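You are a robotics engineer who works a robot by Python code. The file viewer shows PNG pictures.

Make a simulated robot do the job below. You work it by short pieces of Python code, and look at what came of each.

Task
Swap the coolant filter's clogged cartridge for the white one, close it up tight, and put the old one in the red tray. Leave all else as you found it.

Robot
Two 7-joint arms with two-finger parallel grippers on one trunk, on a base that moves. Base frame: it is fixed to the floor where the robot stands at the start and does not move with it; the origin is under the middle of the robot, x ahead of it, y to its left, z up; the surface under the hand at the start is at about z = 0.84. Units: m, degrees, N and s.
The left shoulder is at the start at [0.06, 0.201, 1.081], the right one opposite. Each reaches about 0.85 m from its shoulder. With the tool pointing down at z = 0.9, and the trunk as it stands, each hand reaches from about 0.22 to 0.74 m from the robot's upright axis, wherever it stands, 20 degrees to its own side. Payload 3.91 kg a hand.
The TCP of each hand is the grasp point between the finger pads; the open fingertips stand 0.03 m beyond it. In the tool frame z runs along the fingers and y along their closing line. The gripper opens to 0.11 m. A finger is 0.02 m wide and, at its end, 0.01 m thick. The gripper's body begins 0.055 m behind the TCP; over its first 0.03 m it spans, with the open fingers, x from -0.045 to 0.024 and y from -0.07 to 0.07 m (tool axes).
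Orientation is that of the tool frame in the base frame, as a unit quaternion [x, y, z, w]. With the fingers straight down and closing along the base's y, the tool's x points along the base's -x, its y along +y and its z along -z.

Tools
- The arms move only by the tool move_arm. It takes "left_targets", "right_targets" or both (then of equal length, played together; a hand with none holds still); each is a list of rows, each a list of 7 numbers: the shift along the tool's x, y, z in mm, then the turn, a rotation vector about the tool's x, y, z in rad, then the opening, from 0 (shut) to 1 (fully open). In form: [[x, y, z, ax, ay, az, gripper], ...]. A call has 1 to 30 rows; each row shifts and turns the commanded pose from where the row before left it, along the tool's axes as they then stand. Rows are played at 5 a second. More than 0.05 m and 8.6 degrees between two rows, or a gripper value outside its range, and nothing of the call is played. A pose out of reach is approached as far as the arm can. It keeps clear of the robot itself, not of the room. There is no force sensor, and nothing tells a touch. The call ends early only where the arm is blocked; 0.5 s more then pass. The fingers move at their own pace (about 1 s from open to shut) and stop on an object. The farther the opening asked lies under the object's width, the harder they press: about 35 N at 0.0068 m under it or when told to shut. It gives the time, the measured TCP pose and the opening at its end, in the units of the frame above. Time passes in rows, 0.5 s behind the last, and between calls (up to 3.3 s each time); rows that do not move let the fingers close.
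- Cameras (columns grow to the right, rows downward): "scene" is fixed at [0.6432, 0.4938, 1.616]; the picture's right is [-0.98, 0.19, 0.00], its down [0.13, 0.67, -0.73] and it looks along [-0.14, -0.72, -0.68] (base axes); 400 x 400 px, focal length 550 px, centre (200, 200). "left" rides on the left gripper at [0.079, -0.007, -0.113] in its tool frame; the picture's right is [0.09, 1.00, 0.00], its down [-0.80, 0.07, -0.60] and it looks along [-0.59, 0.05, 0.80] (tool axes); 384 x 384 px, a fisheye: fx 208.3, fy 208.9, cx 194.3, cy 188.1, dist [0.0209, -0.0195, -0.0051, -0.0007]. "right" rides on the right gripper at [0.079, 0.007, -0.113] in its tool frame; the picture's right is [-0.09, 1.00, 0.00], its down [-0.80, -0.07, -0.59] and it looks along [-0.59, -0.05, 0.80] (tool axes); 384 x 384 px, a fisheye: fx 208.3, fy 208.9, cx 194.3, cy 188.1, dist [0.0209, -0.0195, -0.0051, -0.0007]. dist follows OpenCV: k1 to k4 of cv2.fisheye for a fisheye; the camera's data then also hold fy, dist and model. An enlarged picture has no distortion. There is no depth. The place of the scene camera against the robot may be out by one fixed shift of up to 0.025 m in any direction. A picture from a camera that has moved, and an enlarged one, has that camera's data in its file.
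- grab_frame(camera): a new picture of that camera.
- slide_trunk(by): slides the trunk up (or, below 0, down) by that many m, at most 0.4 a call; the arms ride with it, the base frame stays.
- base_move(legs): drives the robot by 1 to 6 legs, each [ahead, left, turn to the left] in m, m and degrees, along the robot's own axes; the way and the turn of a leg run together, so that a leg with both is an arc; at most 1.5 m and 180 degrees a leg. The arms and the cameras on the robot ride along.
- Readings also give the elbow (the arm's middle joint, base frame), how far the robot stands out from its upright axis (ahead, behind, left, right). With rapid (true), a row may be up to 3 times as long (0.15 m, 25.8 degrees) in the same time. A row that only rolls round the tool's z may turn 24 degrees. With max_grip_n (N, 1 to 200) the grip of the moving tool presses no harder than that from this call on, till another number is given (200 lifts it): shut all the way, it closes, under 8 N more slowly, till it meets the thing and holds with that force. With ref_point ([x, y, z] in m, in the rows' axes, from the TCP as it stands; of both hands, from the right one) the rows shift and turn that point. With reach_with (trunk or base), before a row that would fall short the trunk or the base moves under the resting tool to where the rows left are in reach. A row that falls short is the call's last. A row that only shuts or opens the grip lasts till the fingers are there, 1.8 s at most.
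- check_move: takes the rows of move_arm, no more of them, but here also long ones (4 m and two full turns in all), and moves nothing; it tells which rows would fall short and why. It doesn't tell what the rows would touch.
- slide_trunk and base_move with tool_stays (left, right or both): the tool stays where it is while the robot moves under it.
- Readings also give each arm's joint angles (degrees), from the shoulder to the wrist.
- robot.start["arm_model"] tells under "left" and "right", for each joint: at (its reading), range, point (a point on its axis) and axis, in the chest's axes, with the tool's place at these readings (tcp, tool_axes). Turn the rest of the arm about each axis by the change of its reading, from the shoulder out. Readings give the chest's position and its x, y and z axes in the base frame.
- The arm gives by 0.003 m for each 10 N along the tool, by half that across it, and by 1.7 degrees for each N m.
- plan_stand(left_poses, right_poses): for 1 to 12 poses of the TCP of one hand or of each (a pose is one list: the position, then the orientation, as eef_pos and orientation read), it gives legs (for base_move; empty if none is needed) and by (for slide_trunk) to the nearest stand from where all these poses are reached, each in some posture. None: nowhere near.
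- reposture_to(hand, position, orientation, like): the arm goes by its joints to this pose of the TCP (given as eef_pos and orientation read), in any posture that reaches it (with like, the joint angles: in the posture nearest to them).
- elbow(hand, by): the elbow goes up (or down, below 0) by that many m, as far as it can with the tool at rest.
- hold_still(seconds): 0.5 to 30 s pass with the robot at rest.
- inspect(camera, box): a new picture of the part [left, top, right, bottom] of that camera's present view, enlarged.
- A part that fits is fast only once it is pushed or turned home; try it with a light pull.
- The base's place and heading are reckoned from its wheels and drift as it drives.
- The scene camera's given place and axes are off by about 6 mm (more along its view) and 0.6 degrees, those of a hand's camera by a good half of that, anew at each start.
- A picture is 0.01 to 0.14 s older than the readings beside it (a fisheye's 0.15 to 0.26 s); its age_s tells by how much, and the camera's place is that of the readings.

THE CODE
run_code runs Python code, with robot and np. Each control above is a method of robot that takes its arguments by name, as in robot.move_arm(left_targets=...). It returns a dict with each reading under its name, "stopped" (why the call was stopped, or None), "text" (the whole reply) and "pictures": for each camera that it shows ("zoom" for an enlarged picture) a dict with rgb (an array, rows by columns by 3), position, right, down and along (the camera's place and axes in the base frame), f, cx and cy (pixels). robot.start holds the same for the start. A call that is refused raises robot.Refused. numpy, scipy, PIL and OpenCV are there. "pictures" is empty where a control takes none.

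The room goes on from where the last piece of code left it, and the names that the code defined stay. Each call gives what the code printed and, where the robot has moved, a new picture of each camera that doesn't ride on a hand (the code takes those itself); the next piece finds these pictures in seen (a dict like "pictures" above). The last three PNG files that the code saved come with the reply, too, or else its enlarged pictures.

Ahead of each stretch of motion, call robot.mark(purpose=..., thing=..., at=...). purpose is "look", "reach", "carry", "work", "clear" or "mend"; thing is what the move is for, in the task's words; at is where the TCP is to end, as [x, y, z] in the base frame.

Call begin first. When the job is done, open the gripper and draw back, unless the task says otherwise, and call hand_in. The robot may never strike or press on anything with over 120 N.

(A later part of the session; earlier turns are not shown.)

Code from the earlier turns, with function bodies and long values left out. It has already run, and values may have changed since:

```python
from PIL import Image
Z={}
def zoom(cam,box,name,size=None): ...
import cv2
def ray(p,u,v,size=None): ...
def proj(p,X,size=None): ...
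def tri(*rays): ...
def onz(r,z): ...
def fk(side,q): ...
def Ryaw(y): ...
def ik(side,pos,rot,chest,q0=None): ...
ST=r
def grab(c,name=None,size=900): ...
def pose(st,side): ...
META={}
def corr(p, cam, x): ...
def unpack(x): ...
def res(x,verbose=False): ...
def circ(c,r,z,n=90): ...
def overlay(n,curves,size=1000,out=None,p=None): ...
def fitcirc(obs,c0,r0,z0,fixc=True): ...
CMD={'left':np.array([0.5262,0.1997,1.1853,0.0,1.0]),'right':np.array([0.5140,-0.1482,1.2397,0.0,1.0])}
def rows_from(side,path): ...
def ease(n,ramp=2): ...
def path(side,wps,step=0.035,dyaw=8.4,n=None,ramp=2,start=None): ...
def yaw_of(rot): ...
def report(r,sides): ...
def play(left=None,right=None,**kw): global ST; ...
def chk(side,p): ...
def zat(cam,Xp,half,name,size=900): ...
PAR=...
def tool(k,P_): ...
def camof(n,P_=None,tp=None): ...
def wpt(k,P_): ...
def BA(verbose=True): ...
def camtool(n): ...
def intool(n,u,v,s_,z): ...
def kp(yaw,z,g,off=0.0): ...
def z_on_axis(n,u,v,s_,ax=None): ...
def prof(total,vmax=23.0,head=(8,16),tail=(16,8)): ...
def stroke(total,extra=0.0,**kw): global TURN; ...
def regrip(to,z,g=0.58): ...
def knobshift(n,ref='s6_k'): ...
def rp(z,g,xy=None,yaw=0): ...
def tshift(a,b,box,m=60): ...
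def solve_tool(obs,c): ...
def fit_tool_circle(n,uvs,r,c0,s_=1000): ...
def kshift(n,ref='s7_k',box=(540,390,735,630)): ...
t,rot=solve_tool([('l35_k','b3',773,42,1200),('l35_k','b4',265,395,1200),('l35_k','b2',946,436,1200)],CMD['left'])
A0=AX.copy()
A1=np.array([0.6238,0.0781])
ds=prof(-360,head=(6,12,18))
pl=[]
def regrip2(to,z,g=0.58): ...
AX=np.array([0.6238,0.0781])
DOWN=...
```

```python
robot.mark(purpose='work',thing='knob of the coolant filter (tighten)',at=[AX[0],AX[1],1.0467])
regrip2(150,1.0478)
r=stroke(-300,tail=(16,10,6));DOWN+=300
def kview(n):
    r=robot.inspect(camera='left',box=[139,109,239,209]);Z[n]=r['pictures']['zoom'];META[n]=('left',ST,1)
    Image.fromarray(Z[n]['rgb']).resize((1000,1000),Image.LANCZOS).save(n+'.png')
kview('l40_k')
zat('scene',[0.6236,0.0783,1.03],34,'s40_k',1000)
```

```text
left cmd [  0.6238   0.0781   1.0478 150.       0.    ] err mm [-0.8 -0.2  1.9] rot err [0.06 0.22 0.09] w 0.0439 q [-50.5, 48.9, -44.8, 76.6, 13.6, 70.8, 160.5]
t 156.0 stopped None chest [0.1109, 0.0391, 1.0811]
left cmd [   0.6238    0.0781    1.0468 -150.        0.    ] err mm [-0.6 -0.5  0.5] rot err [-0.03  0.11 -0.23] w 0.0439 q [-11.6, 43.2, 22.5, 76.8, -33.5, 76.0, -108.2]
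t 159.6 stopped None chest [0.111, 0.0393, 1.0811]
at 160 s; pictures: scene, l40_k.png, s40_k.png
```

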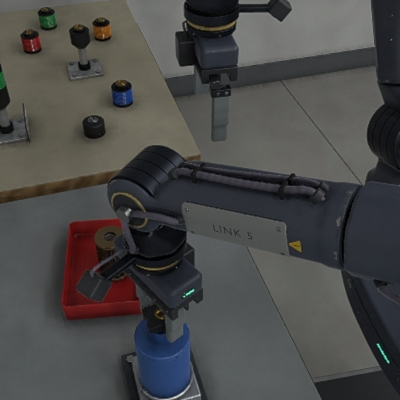

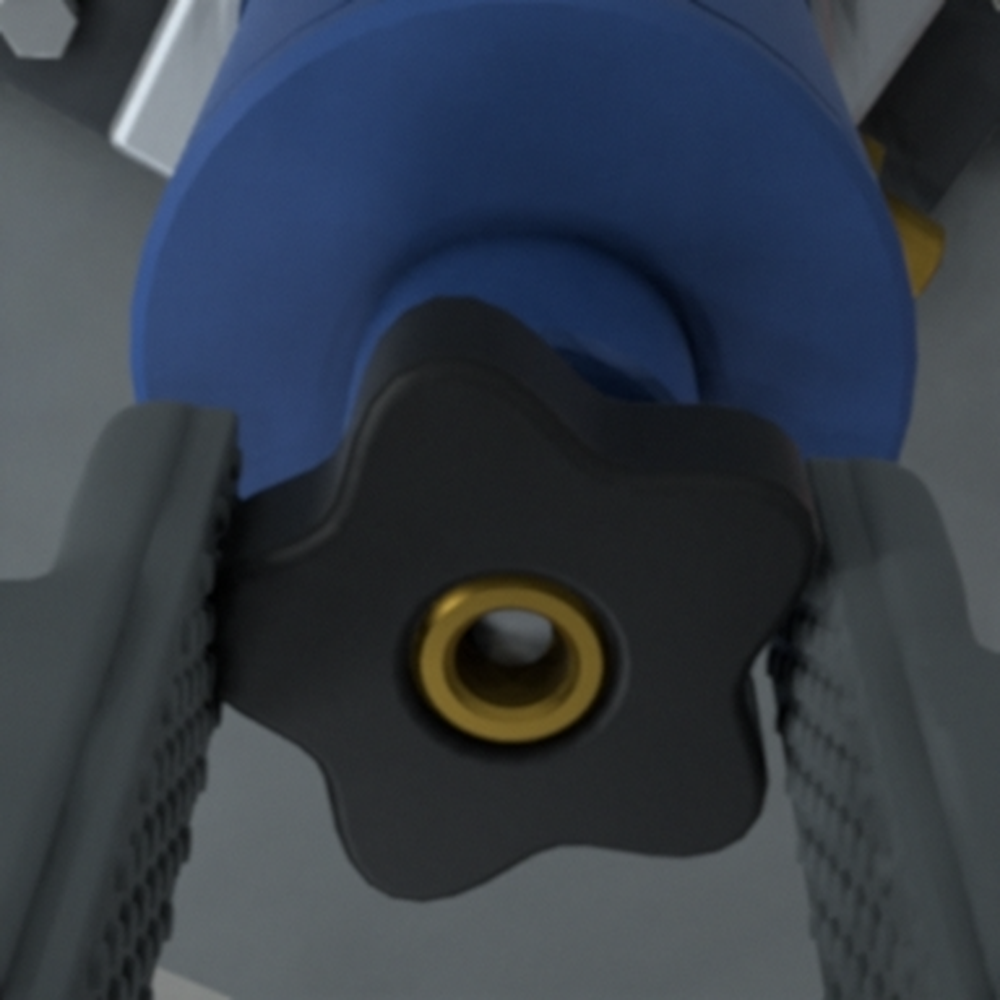

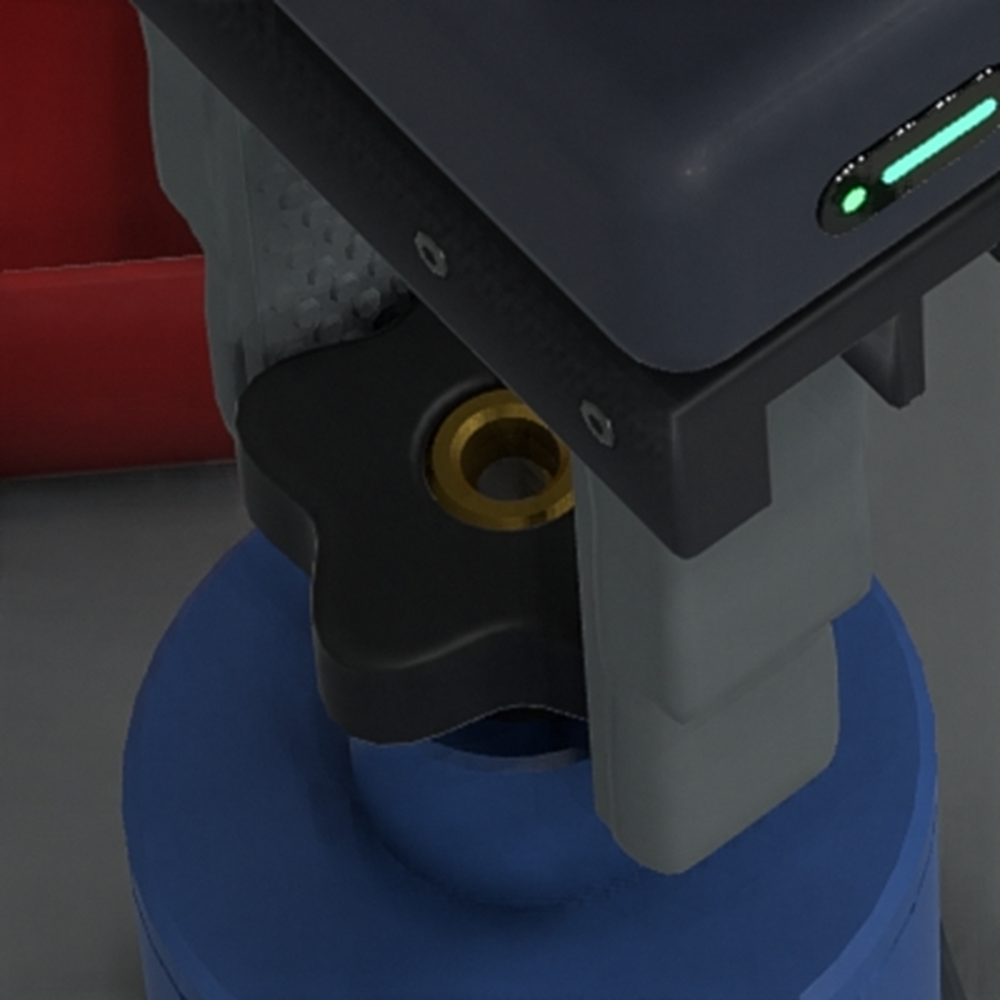

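```python
def polar(n):
    cam=camtool(n);c=intool('l40_k',510,664,1000,0.0105)
    g=cv2.cvtColor(Z[n]['rgb'],cv2.COLOR_RGB2GRAY).astype(np.float32)
    th=np.radians(np.arange(120,240,0.25));rr=np.linspace(0.015,0.027,40)
    Pp=np.array([[c[0]+r_*np.cos(a_),c[1]+r_*np.sin(a_),0.0105] for a_ in th for r_ in rr])
    uv=(proj(cam,Pp)-0.5).astype(np.float32).reshape(len(th),len(rr),2)
    return cv2.remap(g,uv[...,0],uv[...,1],cv2.INTER_LINEAR)
PREF=polar('l40_k')
def slip(n):
    M=cv2.matchTemplate(polar(n),PREF[120:-120],cv2.TM_CCOEFF_NORMED);i=int(M.argmax());return (i-120)*0.25,round(float(M.max()),2)
def lag(r): return (pose(r,'left')[1]*Ryaw(CMD['left'][3]).inv()).as_rotvec(degrees=True)[2]
k=41
while CMD['left'][3]>-209:
    y0=CMD['left'][3];z=CMD['left'][2]
    r=play(left=[kp(y0-5*j,z,0) for j in (1,2,3)]);DOWN+=15
    kview(f'l{k}_k');sl=slip(f'l{k}_k');print(DOWN,'lag',round(lag(r),2),'slip',sl);k+=1
    if r['stopped'] or lag(r)>0.9 or abs(sl[0])>2.5: break
zat('scene',[0.6236,0.0783,1.03],34,'s41_k',1000)
```

```text
left cmd [   0.6238    0.0781    1.0468 -165.        0.    ] err mm [-0.6 -0.4  0.5] rot err [-0.01  0.11  0.06] w 0.0439 q [-10.0, 43.7, 25.4, 76.9, -35.4, 76.7, -121.8]
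t 160.5 stopped None chest [0.1113, 0.0393, 1.0811]
1395 lag 0.06 slip (-0.25, 1.0)
left cmd [   0.6238    0.0781    1.0468 -180.        0.    ] err mm [-0.6 -0.3  0.4] rot err [-0.11  0.11  0.11] w 0.0439 q [-8.4, 44.3, 28.2, 76.8, -37.3, 77.6, -135.6]
t 161.4 stopped None chest [0.1109, 0.0393, 1.0811]
1410 lag 0.11 slip (-0.25, 0.99)
left cmd [   0.6238    0.0781    1.0468 -195.        0.    ] err mm [-0.6 -0.2  0.4] rot err [ 0.11 -0.01  0.07] w 0.0439 q [-6.8, 44.9, 31.0, 76.8, -39.1, 78.4, -149.5]
t 162.3 stopped None chest [0.111, 0.0393, 1.0811]
1425 lag 0.07 slip (-0.25, 0.99)
left cmd [   0.6238    0.0781    1.0468 -210.        0.    ] err mm [-0.5 -0.2  0.3] rot err [0.03 0.11 0.09] w 0.0439 q [-5.4, 45.7, 33.8, 76.8, -41.0, 79.3, -163.4]
t 163.2 stopped None chest [0.111, 0.0396, 1.0812]
1440 lag 0.09 slip (-0.25, 0.99)
at 163 s; pictures: scene, l43_k.png, l44_k.png, s41_k.png
```

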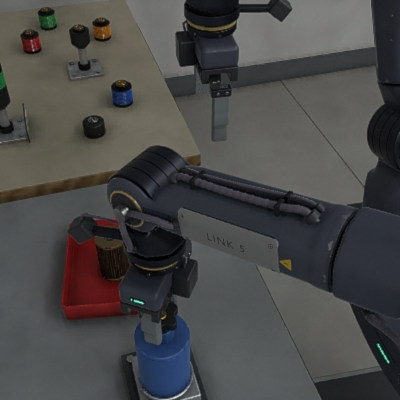

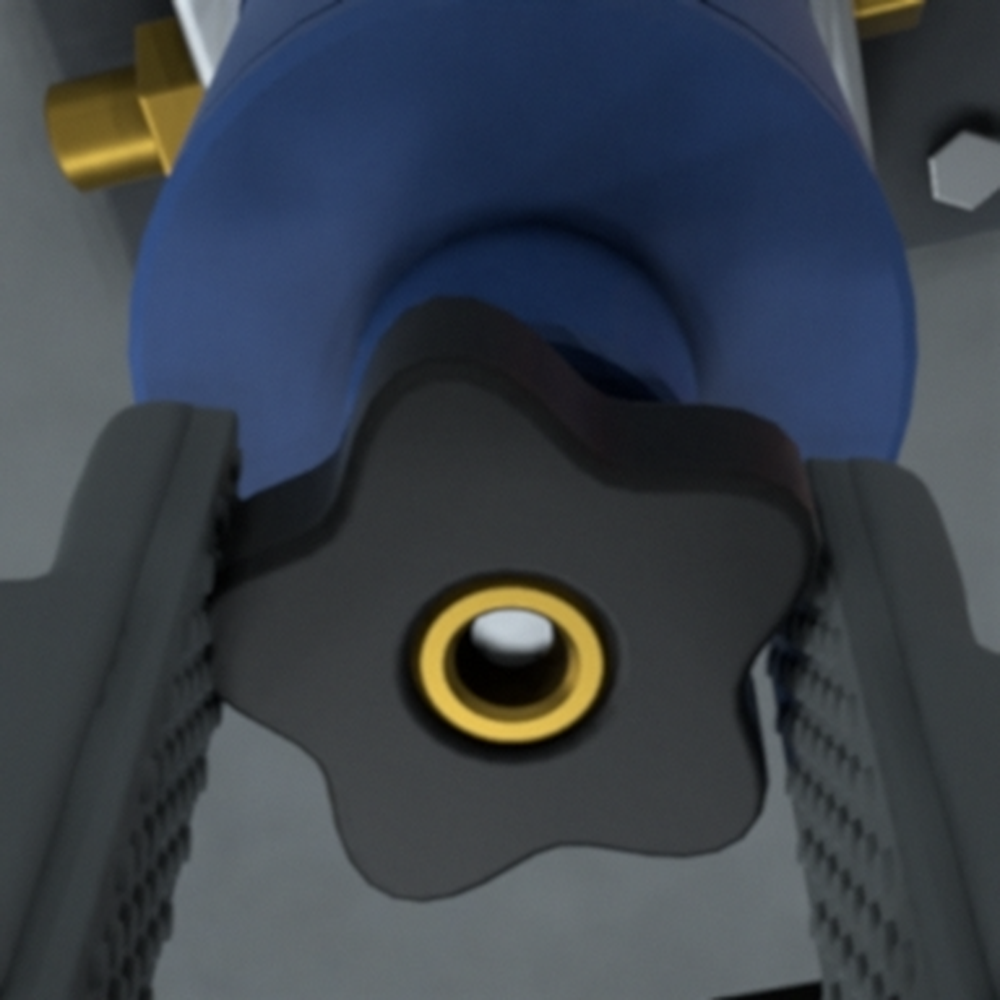

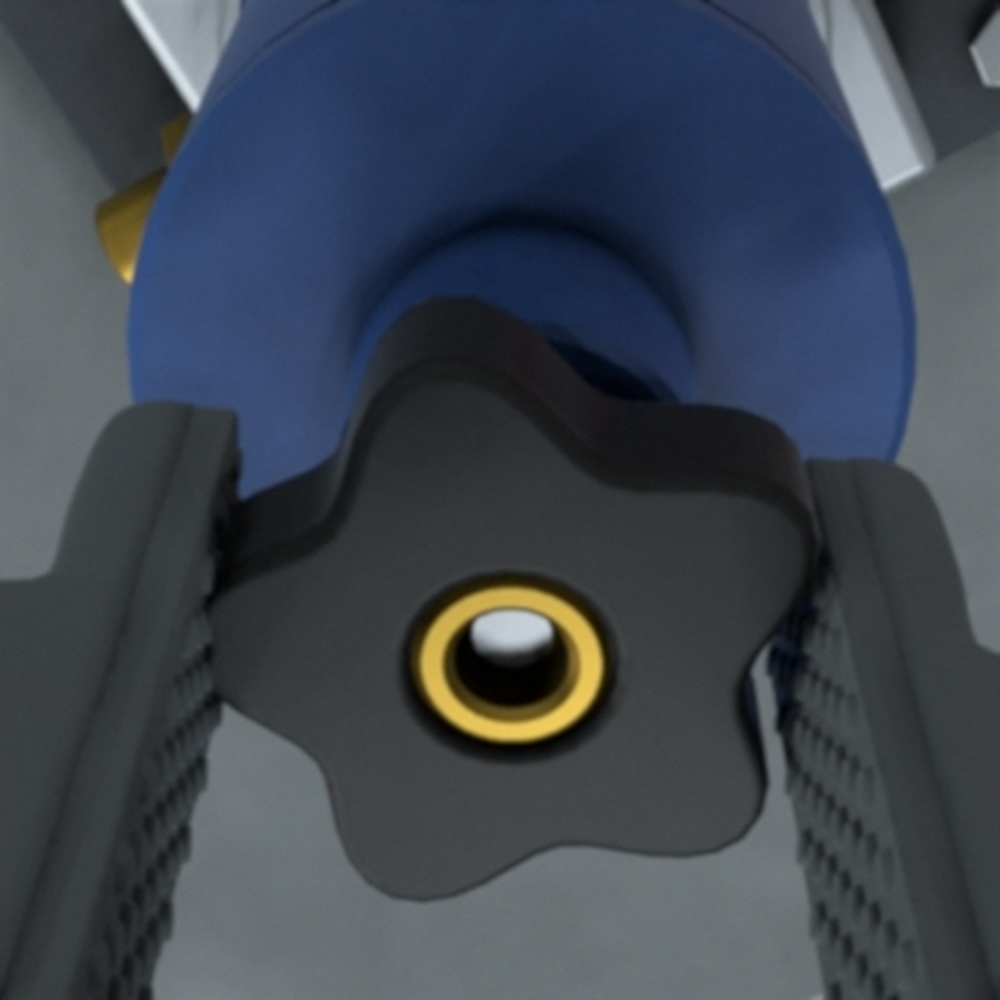

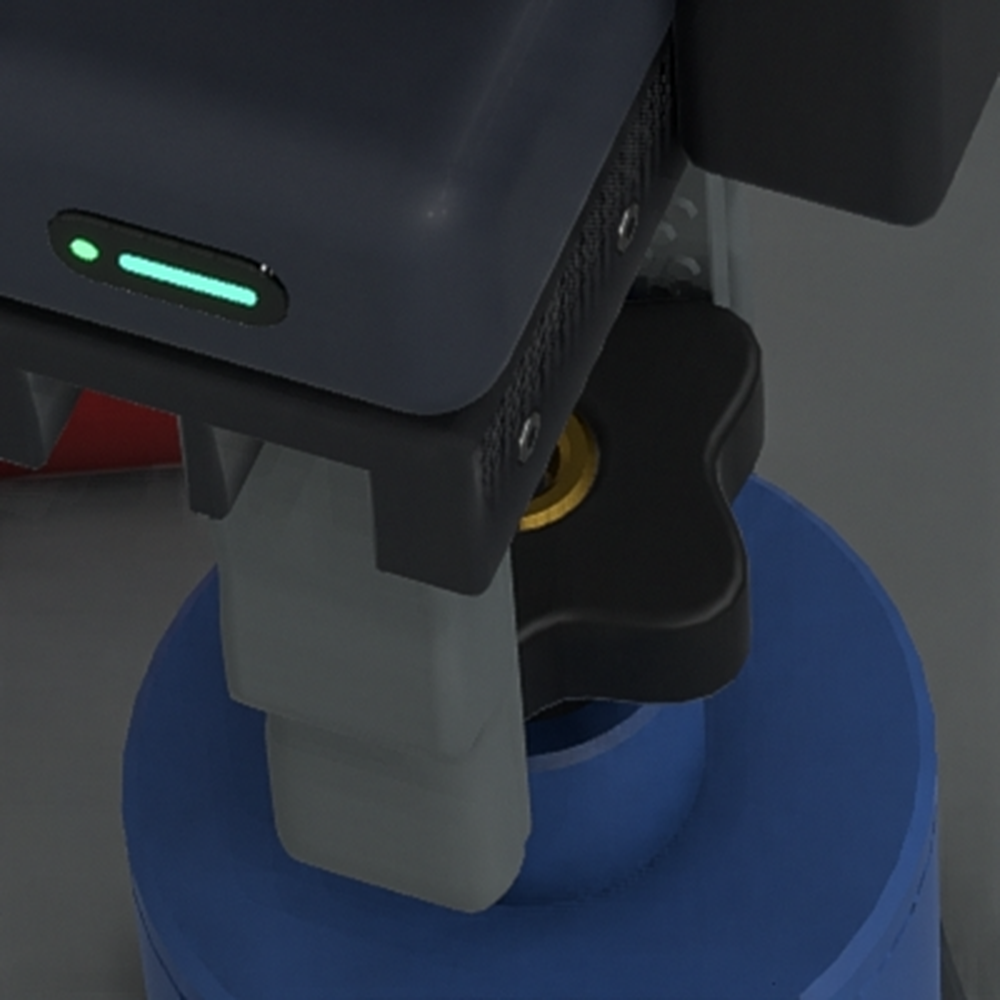

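```python
def rewarp(src,dst,name):
    a,b=Z[src],Z[dst];s_=b['f']/a['f']
    M=np.array([[s_,0,b['cx']-s_*a['cx']+0.5*(s_-1)],[0,s_,b['cy']-s_*a['cy']+0.5*(s_-1)]])
    q=dict(b);q['rgb']=cv2.warpAffine(a['rgb'],M,(400,400),flags=cv2.INTER_CUBIC);Z[name]=q
rewarp('s_k','s41_k','s_k0')
print('vs start',tshift('s_k0','s41_k',(560,430,740,660)),'vs s7',kshift('s41_k'),kshift('s_k0'))
robot.mark(purpose='work',thing='knob of the coolant filter (tighten)',at=[AX[0],AX[1],1.0465])
regrip2(-66,1.0467)
kview('l45_k');PREF=polar('l45_k')
k=46
while CMD['left'][3]>-200:
    y0=CMD['left'][3];z=CMD['left'][2]
    r=play(left=[kp(y0-5*j,z,0) for j in (1,2,3,4)]);DOWN+=20
    kview(f'l{k}_k');sl=slip(f'l{k}_k');print(DOWN,'lag',round(lag(r),2),'slip',sl);k+=1
    if r['stopped'] or lag(r)>0.7 or abs(sl[0])>2.5: break
zat('scene',[0.6236,0.0783,1.03],34,'s46_k',1000)
```

```text
vs start (0, 0, 0.89) vs s7 (2, 33, 0.94) (1, 33, 0.93)
left cmd [  0.6238   0.0781   1.0467 -66.       0.    ] err mm [ 0.2  0.6 -0.5] rot err [-0.03  0.16  0.34] w 0.0439 q [-22.4, 41.6, 4.5, 76.7, -22.0, 72.2, -31.1]
t 167.3 stopped None chest [0.111, 0.0396, 1.0811]
left cmd [  0.6238   0.0781   1.0467 -86.       0.    ] err mm [ 0.3  0.6 -0.5] rot err [-0.01  0.16  0.94] w 0.0439 q [-19.9, 41.9, 8.6, 76.6, -24.7, 73.1, -48.7]
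t 168.5 stopped None chest [0.111, 0.0397, 1.0811]
1460 lag 0.94 slip (0.25, 0.61)
at 168 s; pictures: scene, l45_k.png, l46_k.png, s46_k.png
```

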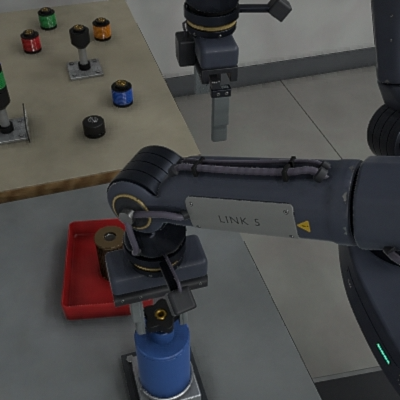

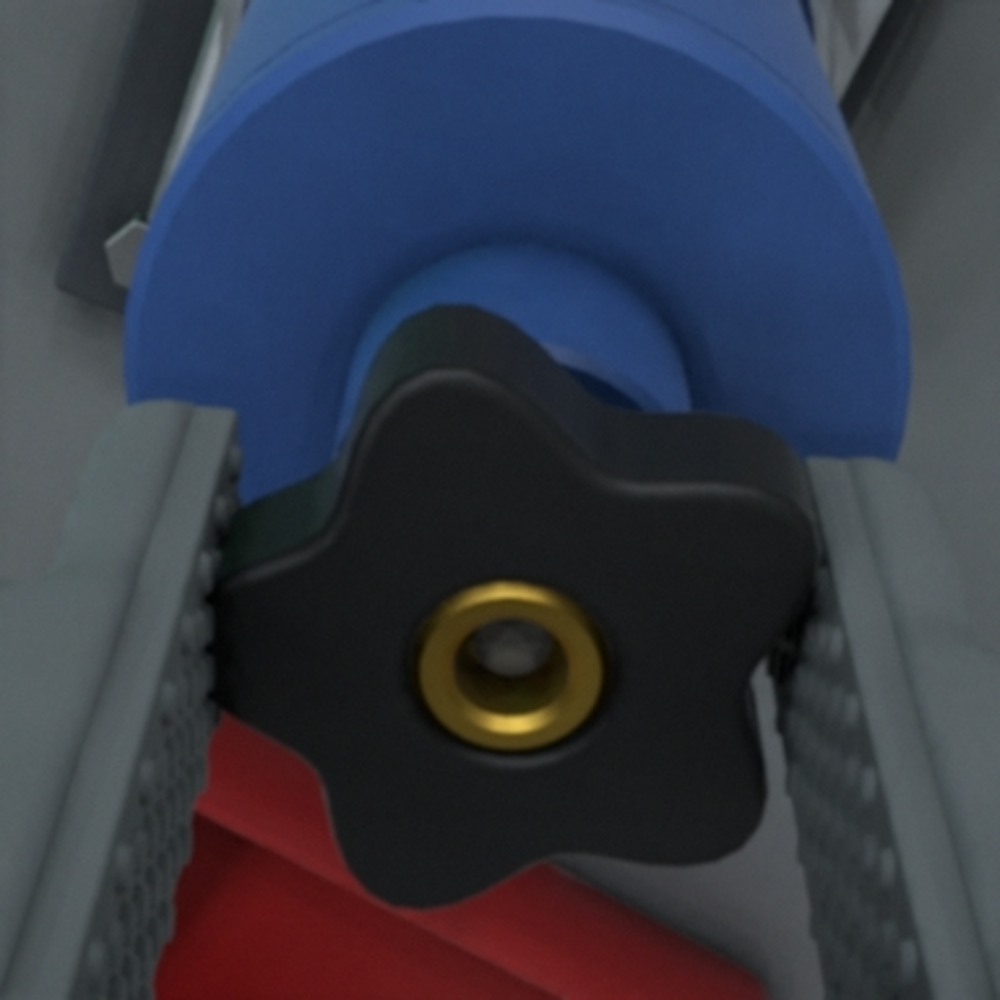

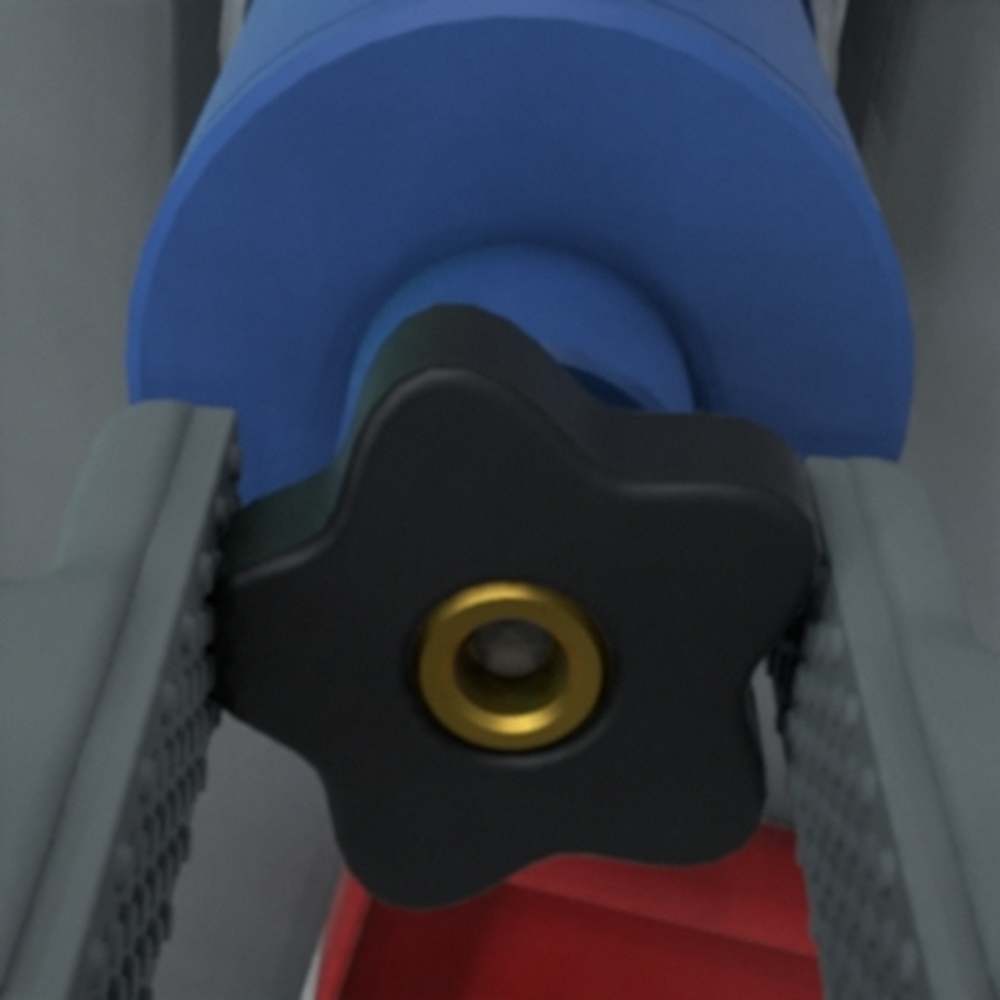

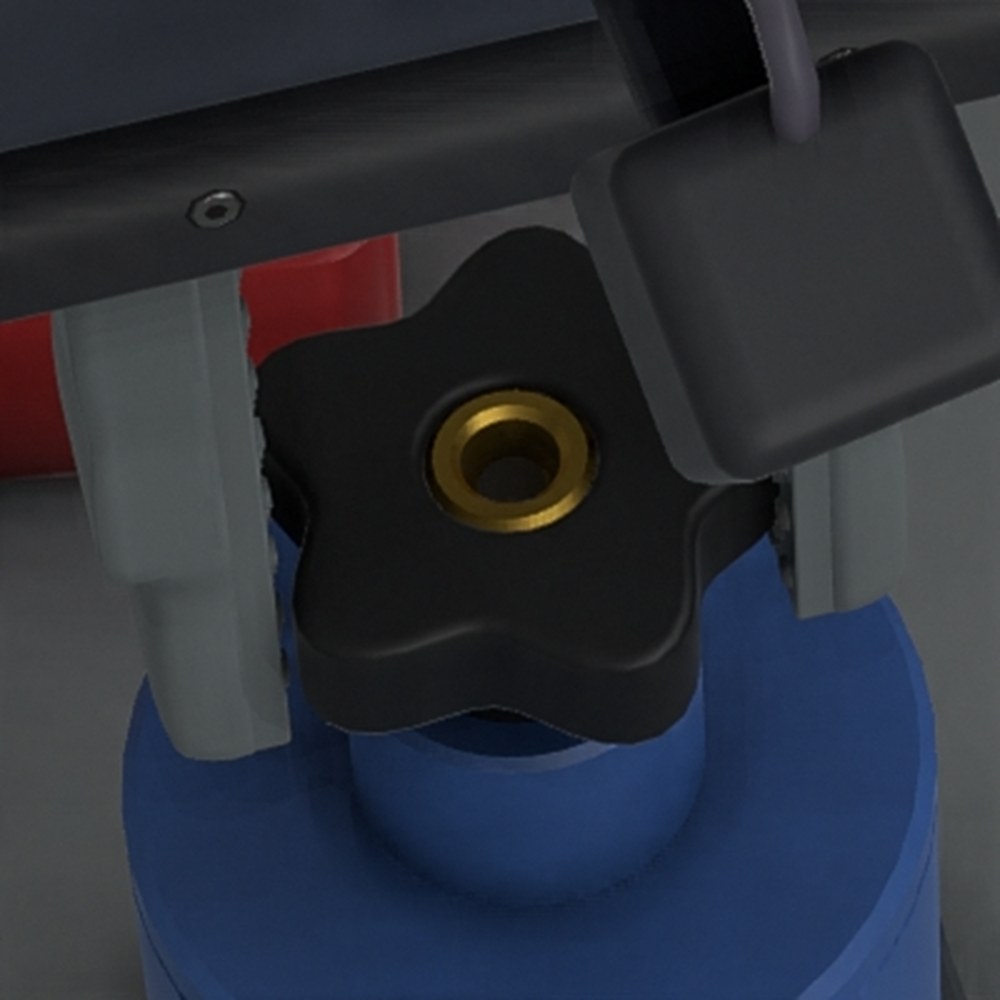

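```python
def kslip(n):
    # rotation of the knob against the pads, from the lobe nearest the camera
    return tshift('l45_k',n,(350,290,560,440),120)
print(kslip('l46_k'))
for it in range(5):
    y0=CMD['left'][3];z=CMD['left'][2]
    r=play(left=[kp(y0-3*j,z,0) for j in (1,2)]);DOWN+=6
    kview(f'l{k}_k');sl=kslip(f'l{k}_k');print(DOWN,'lag',round(lag(r),2),'slip px',sl);k+=1
    if r['stopped'] or lag(r)>1.8 or abs(sl[0])>12: break
zat('scene',[0.6236,0.0783,1.03],34,'s47_k',1000)
```

```text
(1, 0, 0.98)
left cmd [  0.6238   0.0781   1.0467 -92.       0.    ] err mm [ 0.3  0.5 -0.5] rot err [0.17 0.32 1.03] w 0.0439 q [-19.2, 42.0, 9.8, 76.6, -25.5, 73.4, -54.1]
t 169.3 stopped None chest [0.111, 0.0396, 1.0811]
1466 lag 1.03 slip px (1, -1, 0.96)
left cmd [  0.6238   0.0781   1.0467 -98.       0.    ] err mm [ 0.2  0.4 -0.5] rot err [0.18 0.31 1.68] w 0.0439 q [-18.5, 42.1, 10.9, 76.6, -26.3, 73.6, -59.0]
t 169.9 stopped None chest [0.111, 0.0394, 1.0811]
1472 lag 1.68 slip px (0, -3, 0.95)
left cmd [   0.6238    0.0781    1.0467 -104.        0.    ] err mm [ 0.3  0.5 -0.5] rot err [0.36 0.28 1.82] w 0.0439 q [-17.9, 42.2, 12.1, 76.6, -27.1, 73.9, -64.4]
t 170.7 stopped None chest [0.111, 0.0395, 1.0811]
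1478 lag 1.82 slip px (-2, -1, 0.93)
at 171 s; pictures: scene, l48_k.png, l49_k.png, s47_k.png
```

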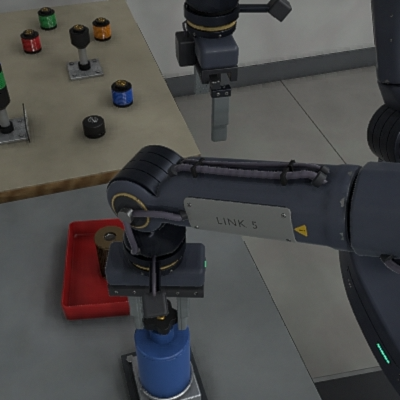

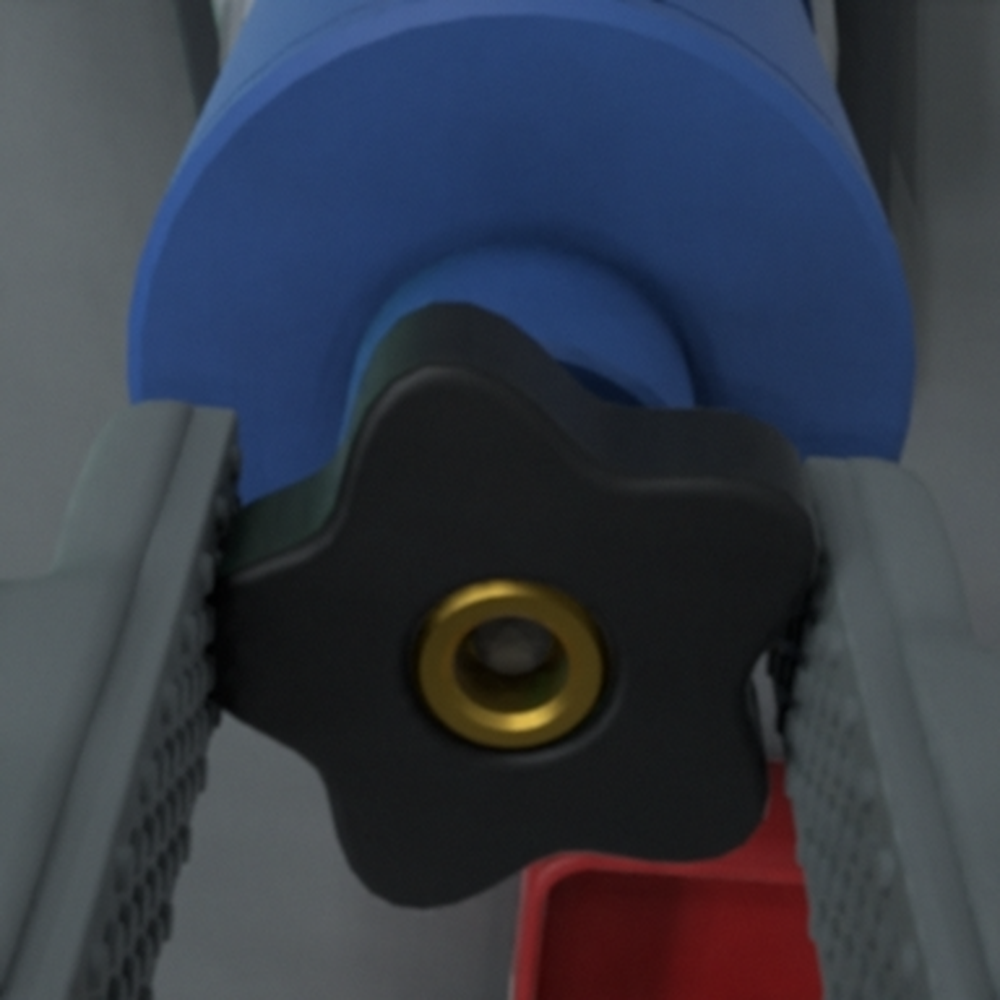

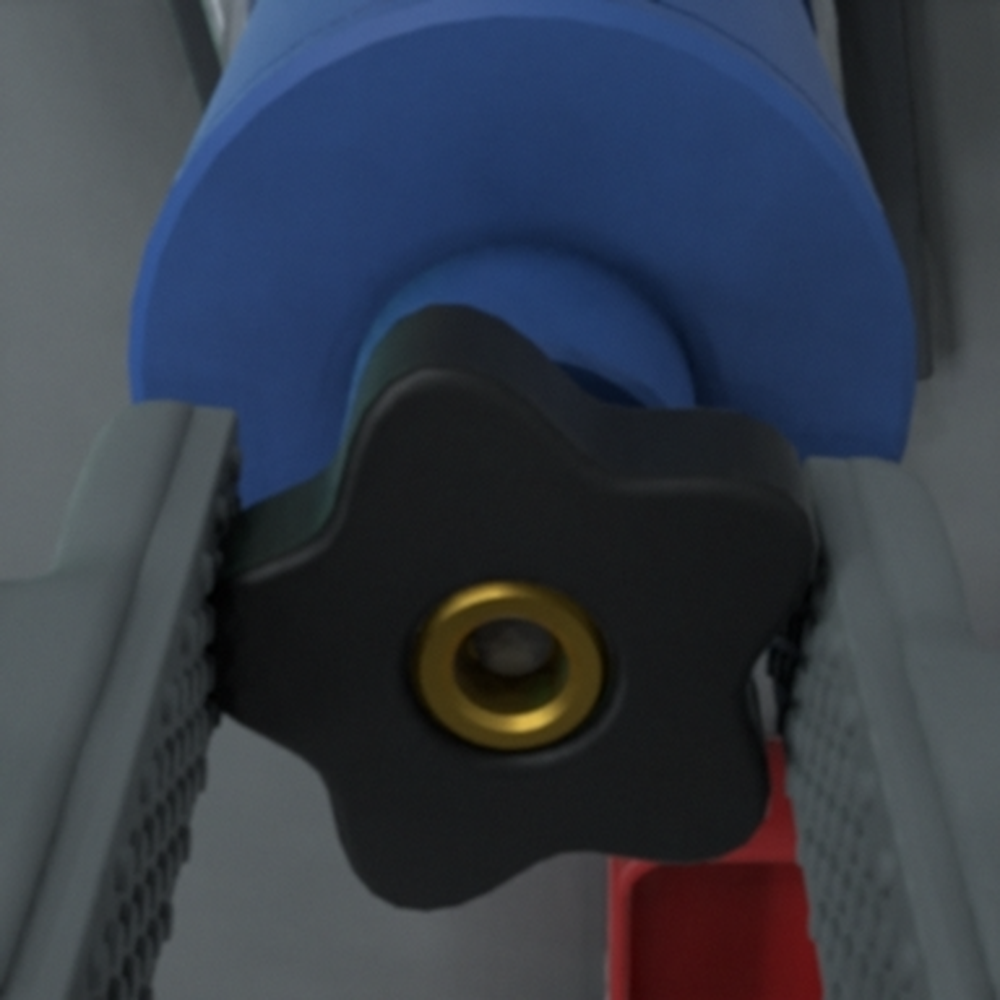

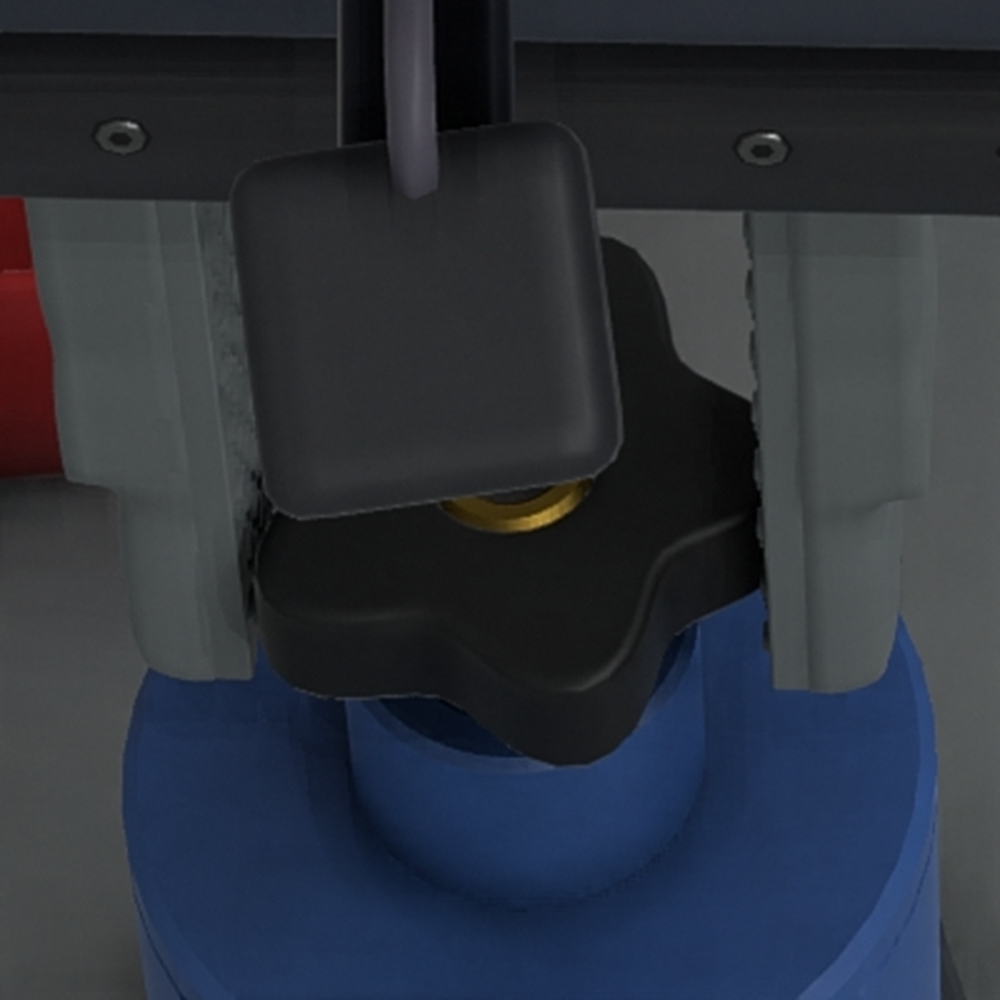

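```python
from scipy import ndimage as ndi
def ringz(n):
    p=camof(n);im=Z[n]['rgb'].astype(float)
    Y=(im[...,0]-im[...,2])/(im.sum(2)+20)
    # outer edge of brass ring along radial lines, lower half only
    c=np.r_[PAR['knob'][:2],1.037];pts=[]
    for a_ in np.radians(np.arange(50,131,4)):
        rr=np.linspace(0.006,0.0105,91);Pp=c+np.c_[rr*np.cos(a_),rr*np.sin(a_),0*rr]
        uv=proj(p,Pp)-0.5;v=ndi.map_coordinates(im[...,0]-im[...,2],[uv[:,1],uv[:,0]],order=1)
        i0=int(v.argmax());th=0.5*v[i0:i0+25].max()
        j=i0+int(np.argmax(v[i0:]<th));pts.append(rr[j-1]+(rr[j]-rr[j-1])*(v[j-1]-th)/(v[j-1]-v[j]))
    return np.median(pts)*1000,np.std(pts)*1000
for n in ['s_k','s_k0','s1_f','s4_k','s40_k','s46_k','s47_k']:
    if n not in META: META[n]=META['s41_k']
    print(n,np.round(ringz(n),3))
```

```text
s_k [7.355 0.06 ]
s_k0 [7.357 0.064]
s1_f [7.438 0.055]
s4_k [6.744 0.062]
s40_k [7.209 0.129]
s46_k [7.4   0.058]
s47_k [7.41  0.068]
at 171 s; pictures: none, as the robot has not moved
```

```python
y0=CMD['left'][3];z=CMD['left'][2]
r=play(left=[kp(y0-3*j,z,0) for j in (1,2,3)]);DOWN+=9
kview('l50_k');print(DOWN,'lag',round(lag(r),2),'slip px',kslip('l50_k'))
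zat('scene',[0.6236,0.0783,1.03],34,'s50_k',1000)
```

```text
left cmd [   0.6238    0.0781    1.0467 -113.        0.    ] err mm [ 0.3  0.6 -0.4] rot err [0.22 0.29 2.32] w 0.0437 q [-16.8, 42.2, 13.9, 76.8, -28.2, 74.1, -72.0]
t 171.5 stopped None chest [0.1116, 0.0395, 1.081]
1487 lag 2.32 slip px (-5, 1, 0.89)
at 172 s; pictures: scene, l50_k.png, s50_k.png
```

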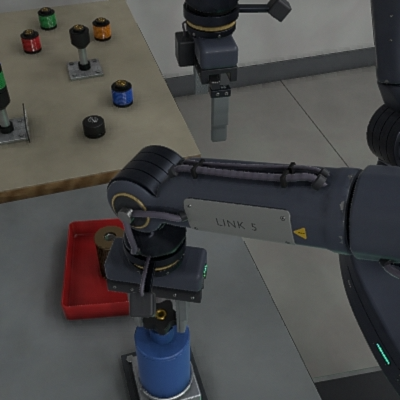

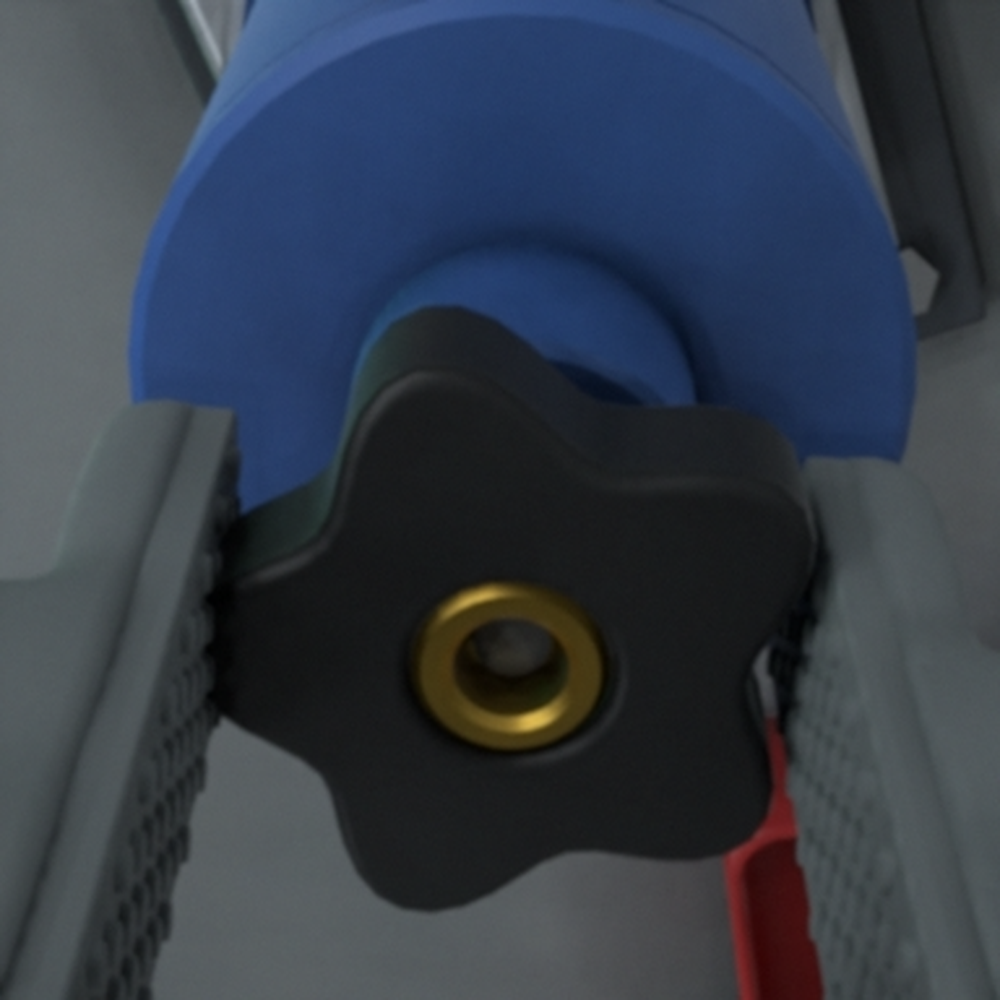

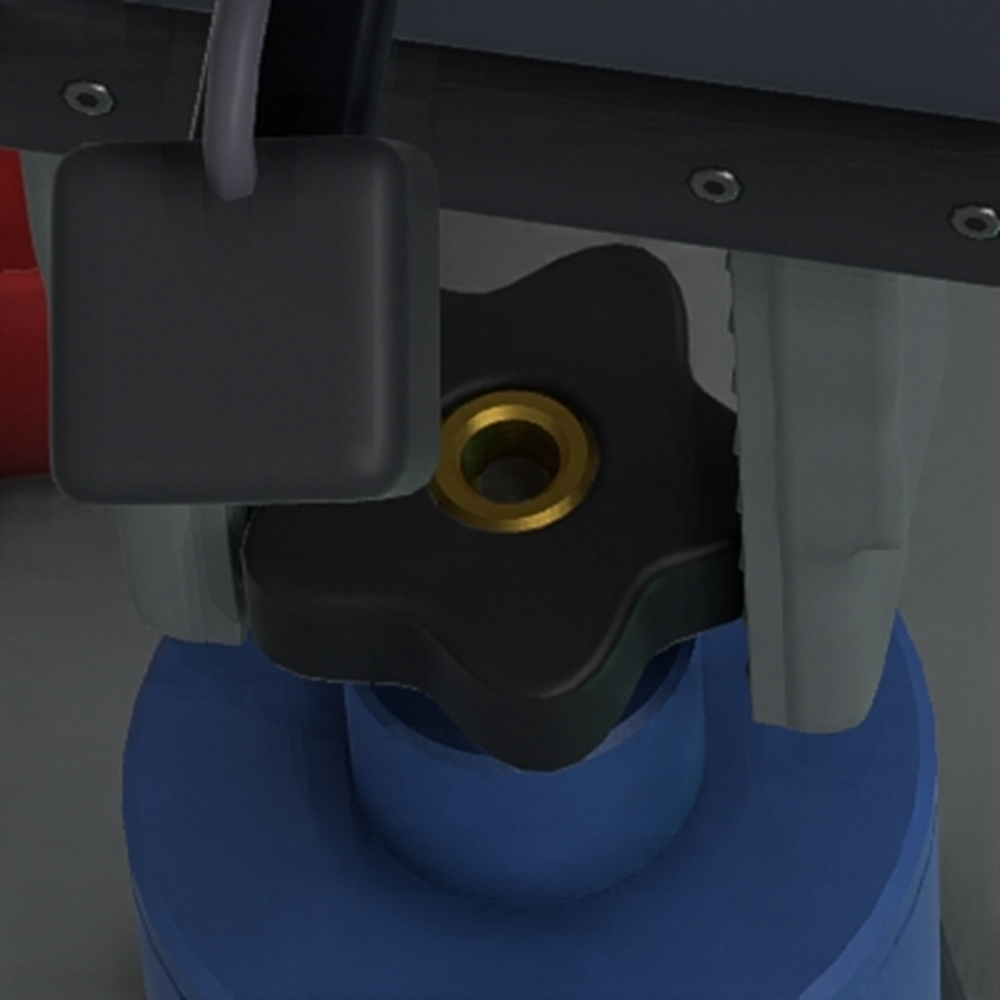

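```python
LH=np.array([0.50,0.27,1.17,-60,1.0])
robot.mark(purpose='clear',thing='knob of the coolant filter',at=list(LH[:3]))
y0=CMD['left'][3]
pl=[kp(y0,1.0467,0.7),kp(y0,1.058,0.75),kp(y0,1.078,0.82)]
pl+=path('left',[[0.608,0.105,1.115,y0+10,0.95],LH],step=0.04,ramp=1,start=pl[-1])
play(left=pl)
zat('scene',[0.6236,0.0783,1.03],34,'s51_k',1000)
zat('right',[0.6236,0.0783,0.96],48,'r51_f',1000)
grab('scene','S51',1000)
print(ringz('s51_k'))
```

```text
left cmd [  0.5    0.27   1.17 -60.     1.  ] err mm [-1.5 -1.6 -0.3] rot err [-0.24  0.27  0.25] w 0.108 q [-9.4, 4.9, 3.9, 94.6, -19.7, 85.6, -44.3]
t 175.6 stopped None chest [0.1111, 0.0401, 1.0814]
(np.float64(7.400498587510109), np.float64(0.03566634669503055))
at 176 s; pictures: scene, s51_k.png, r51_f.png, S51.png
```

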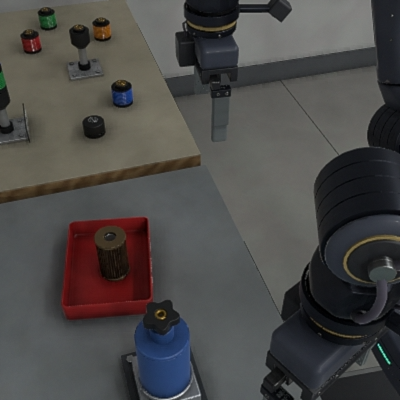

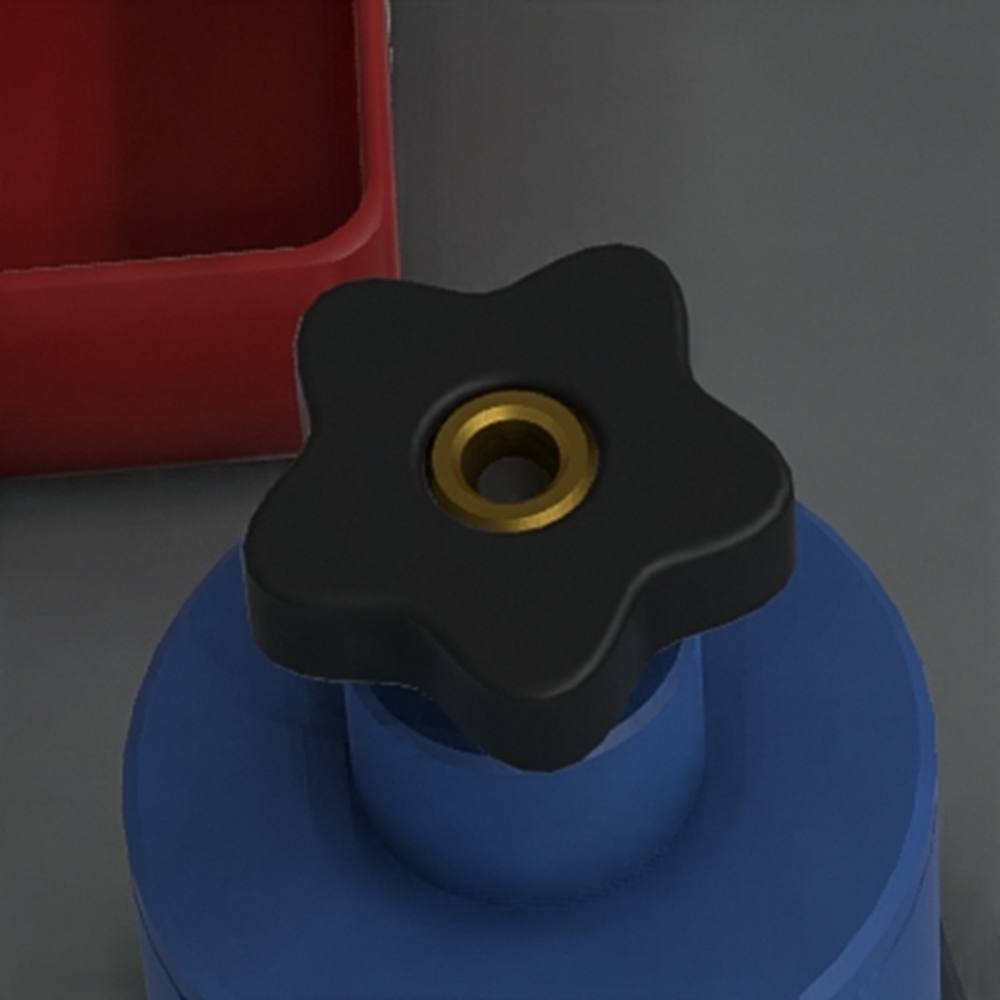

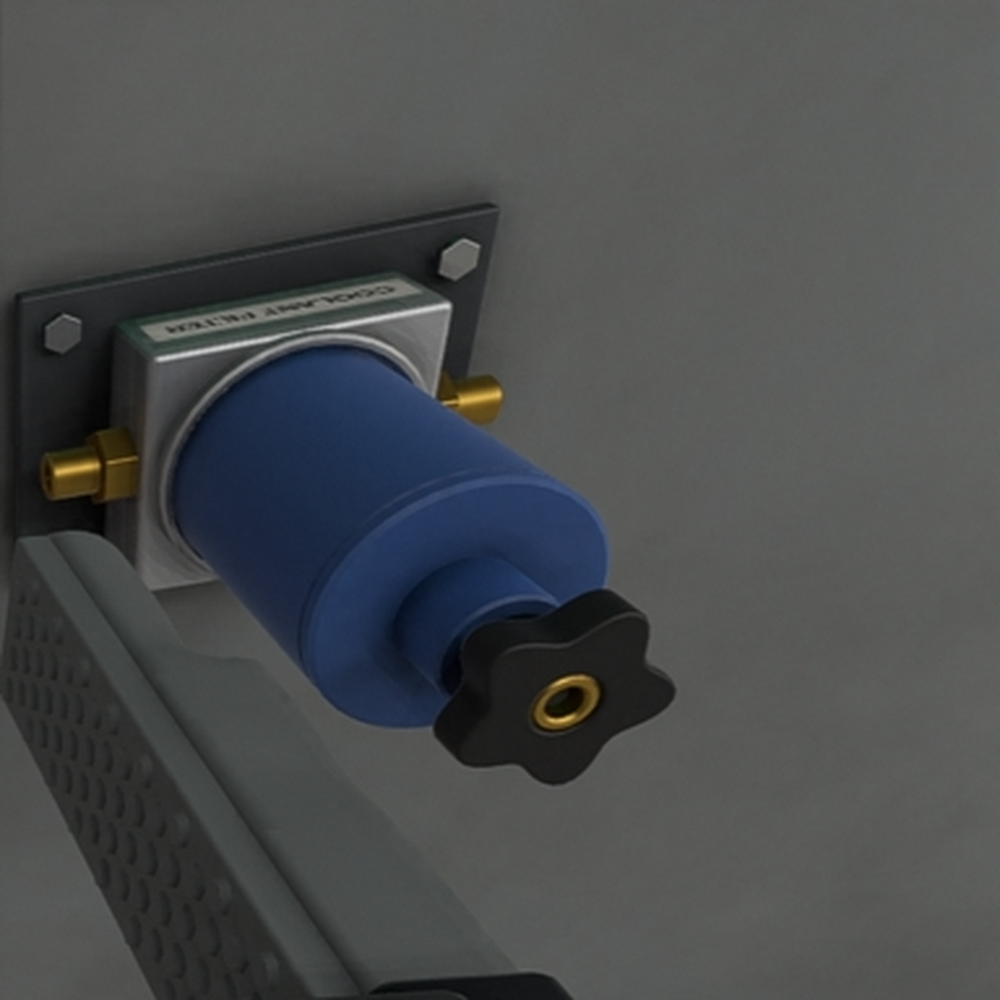

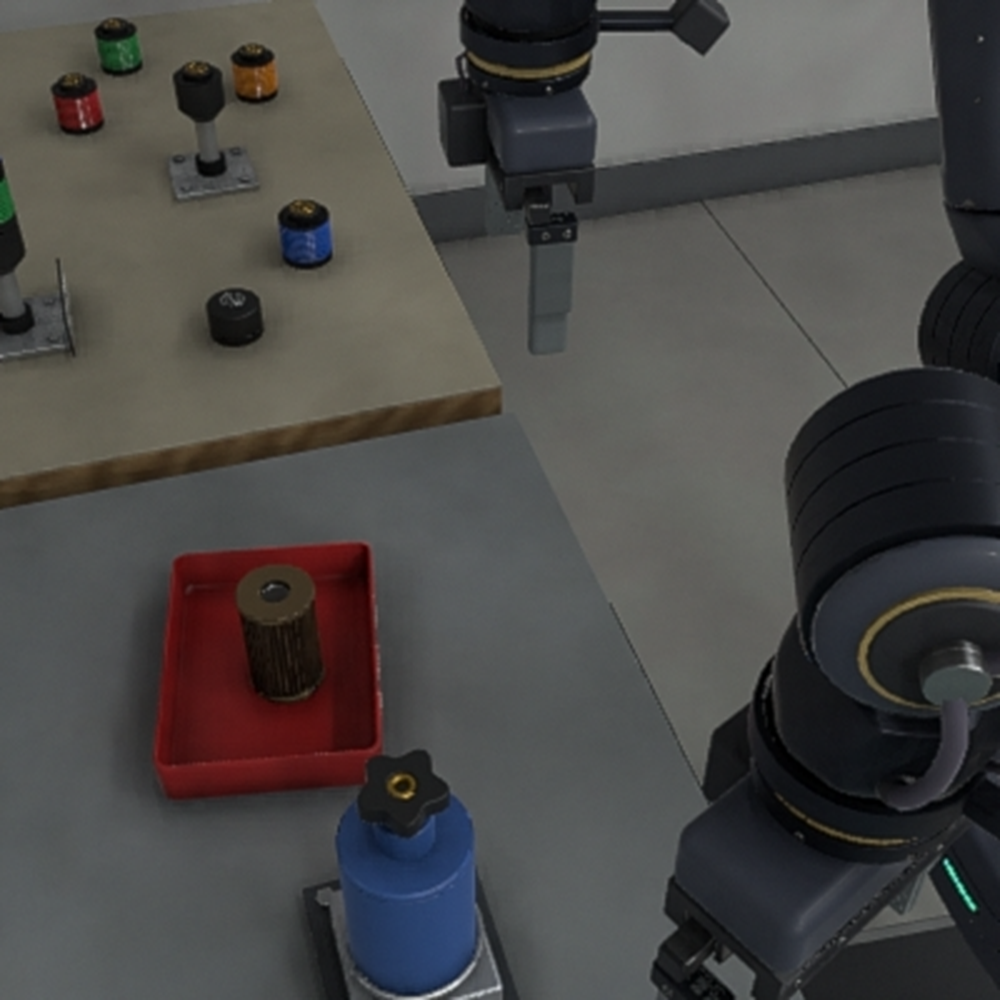

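Request:
hand_in()

```text
Handed in.
```

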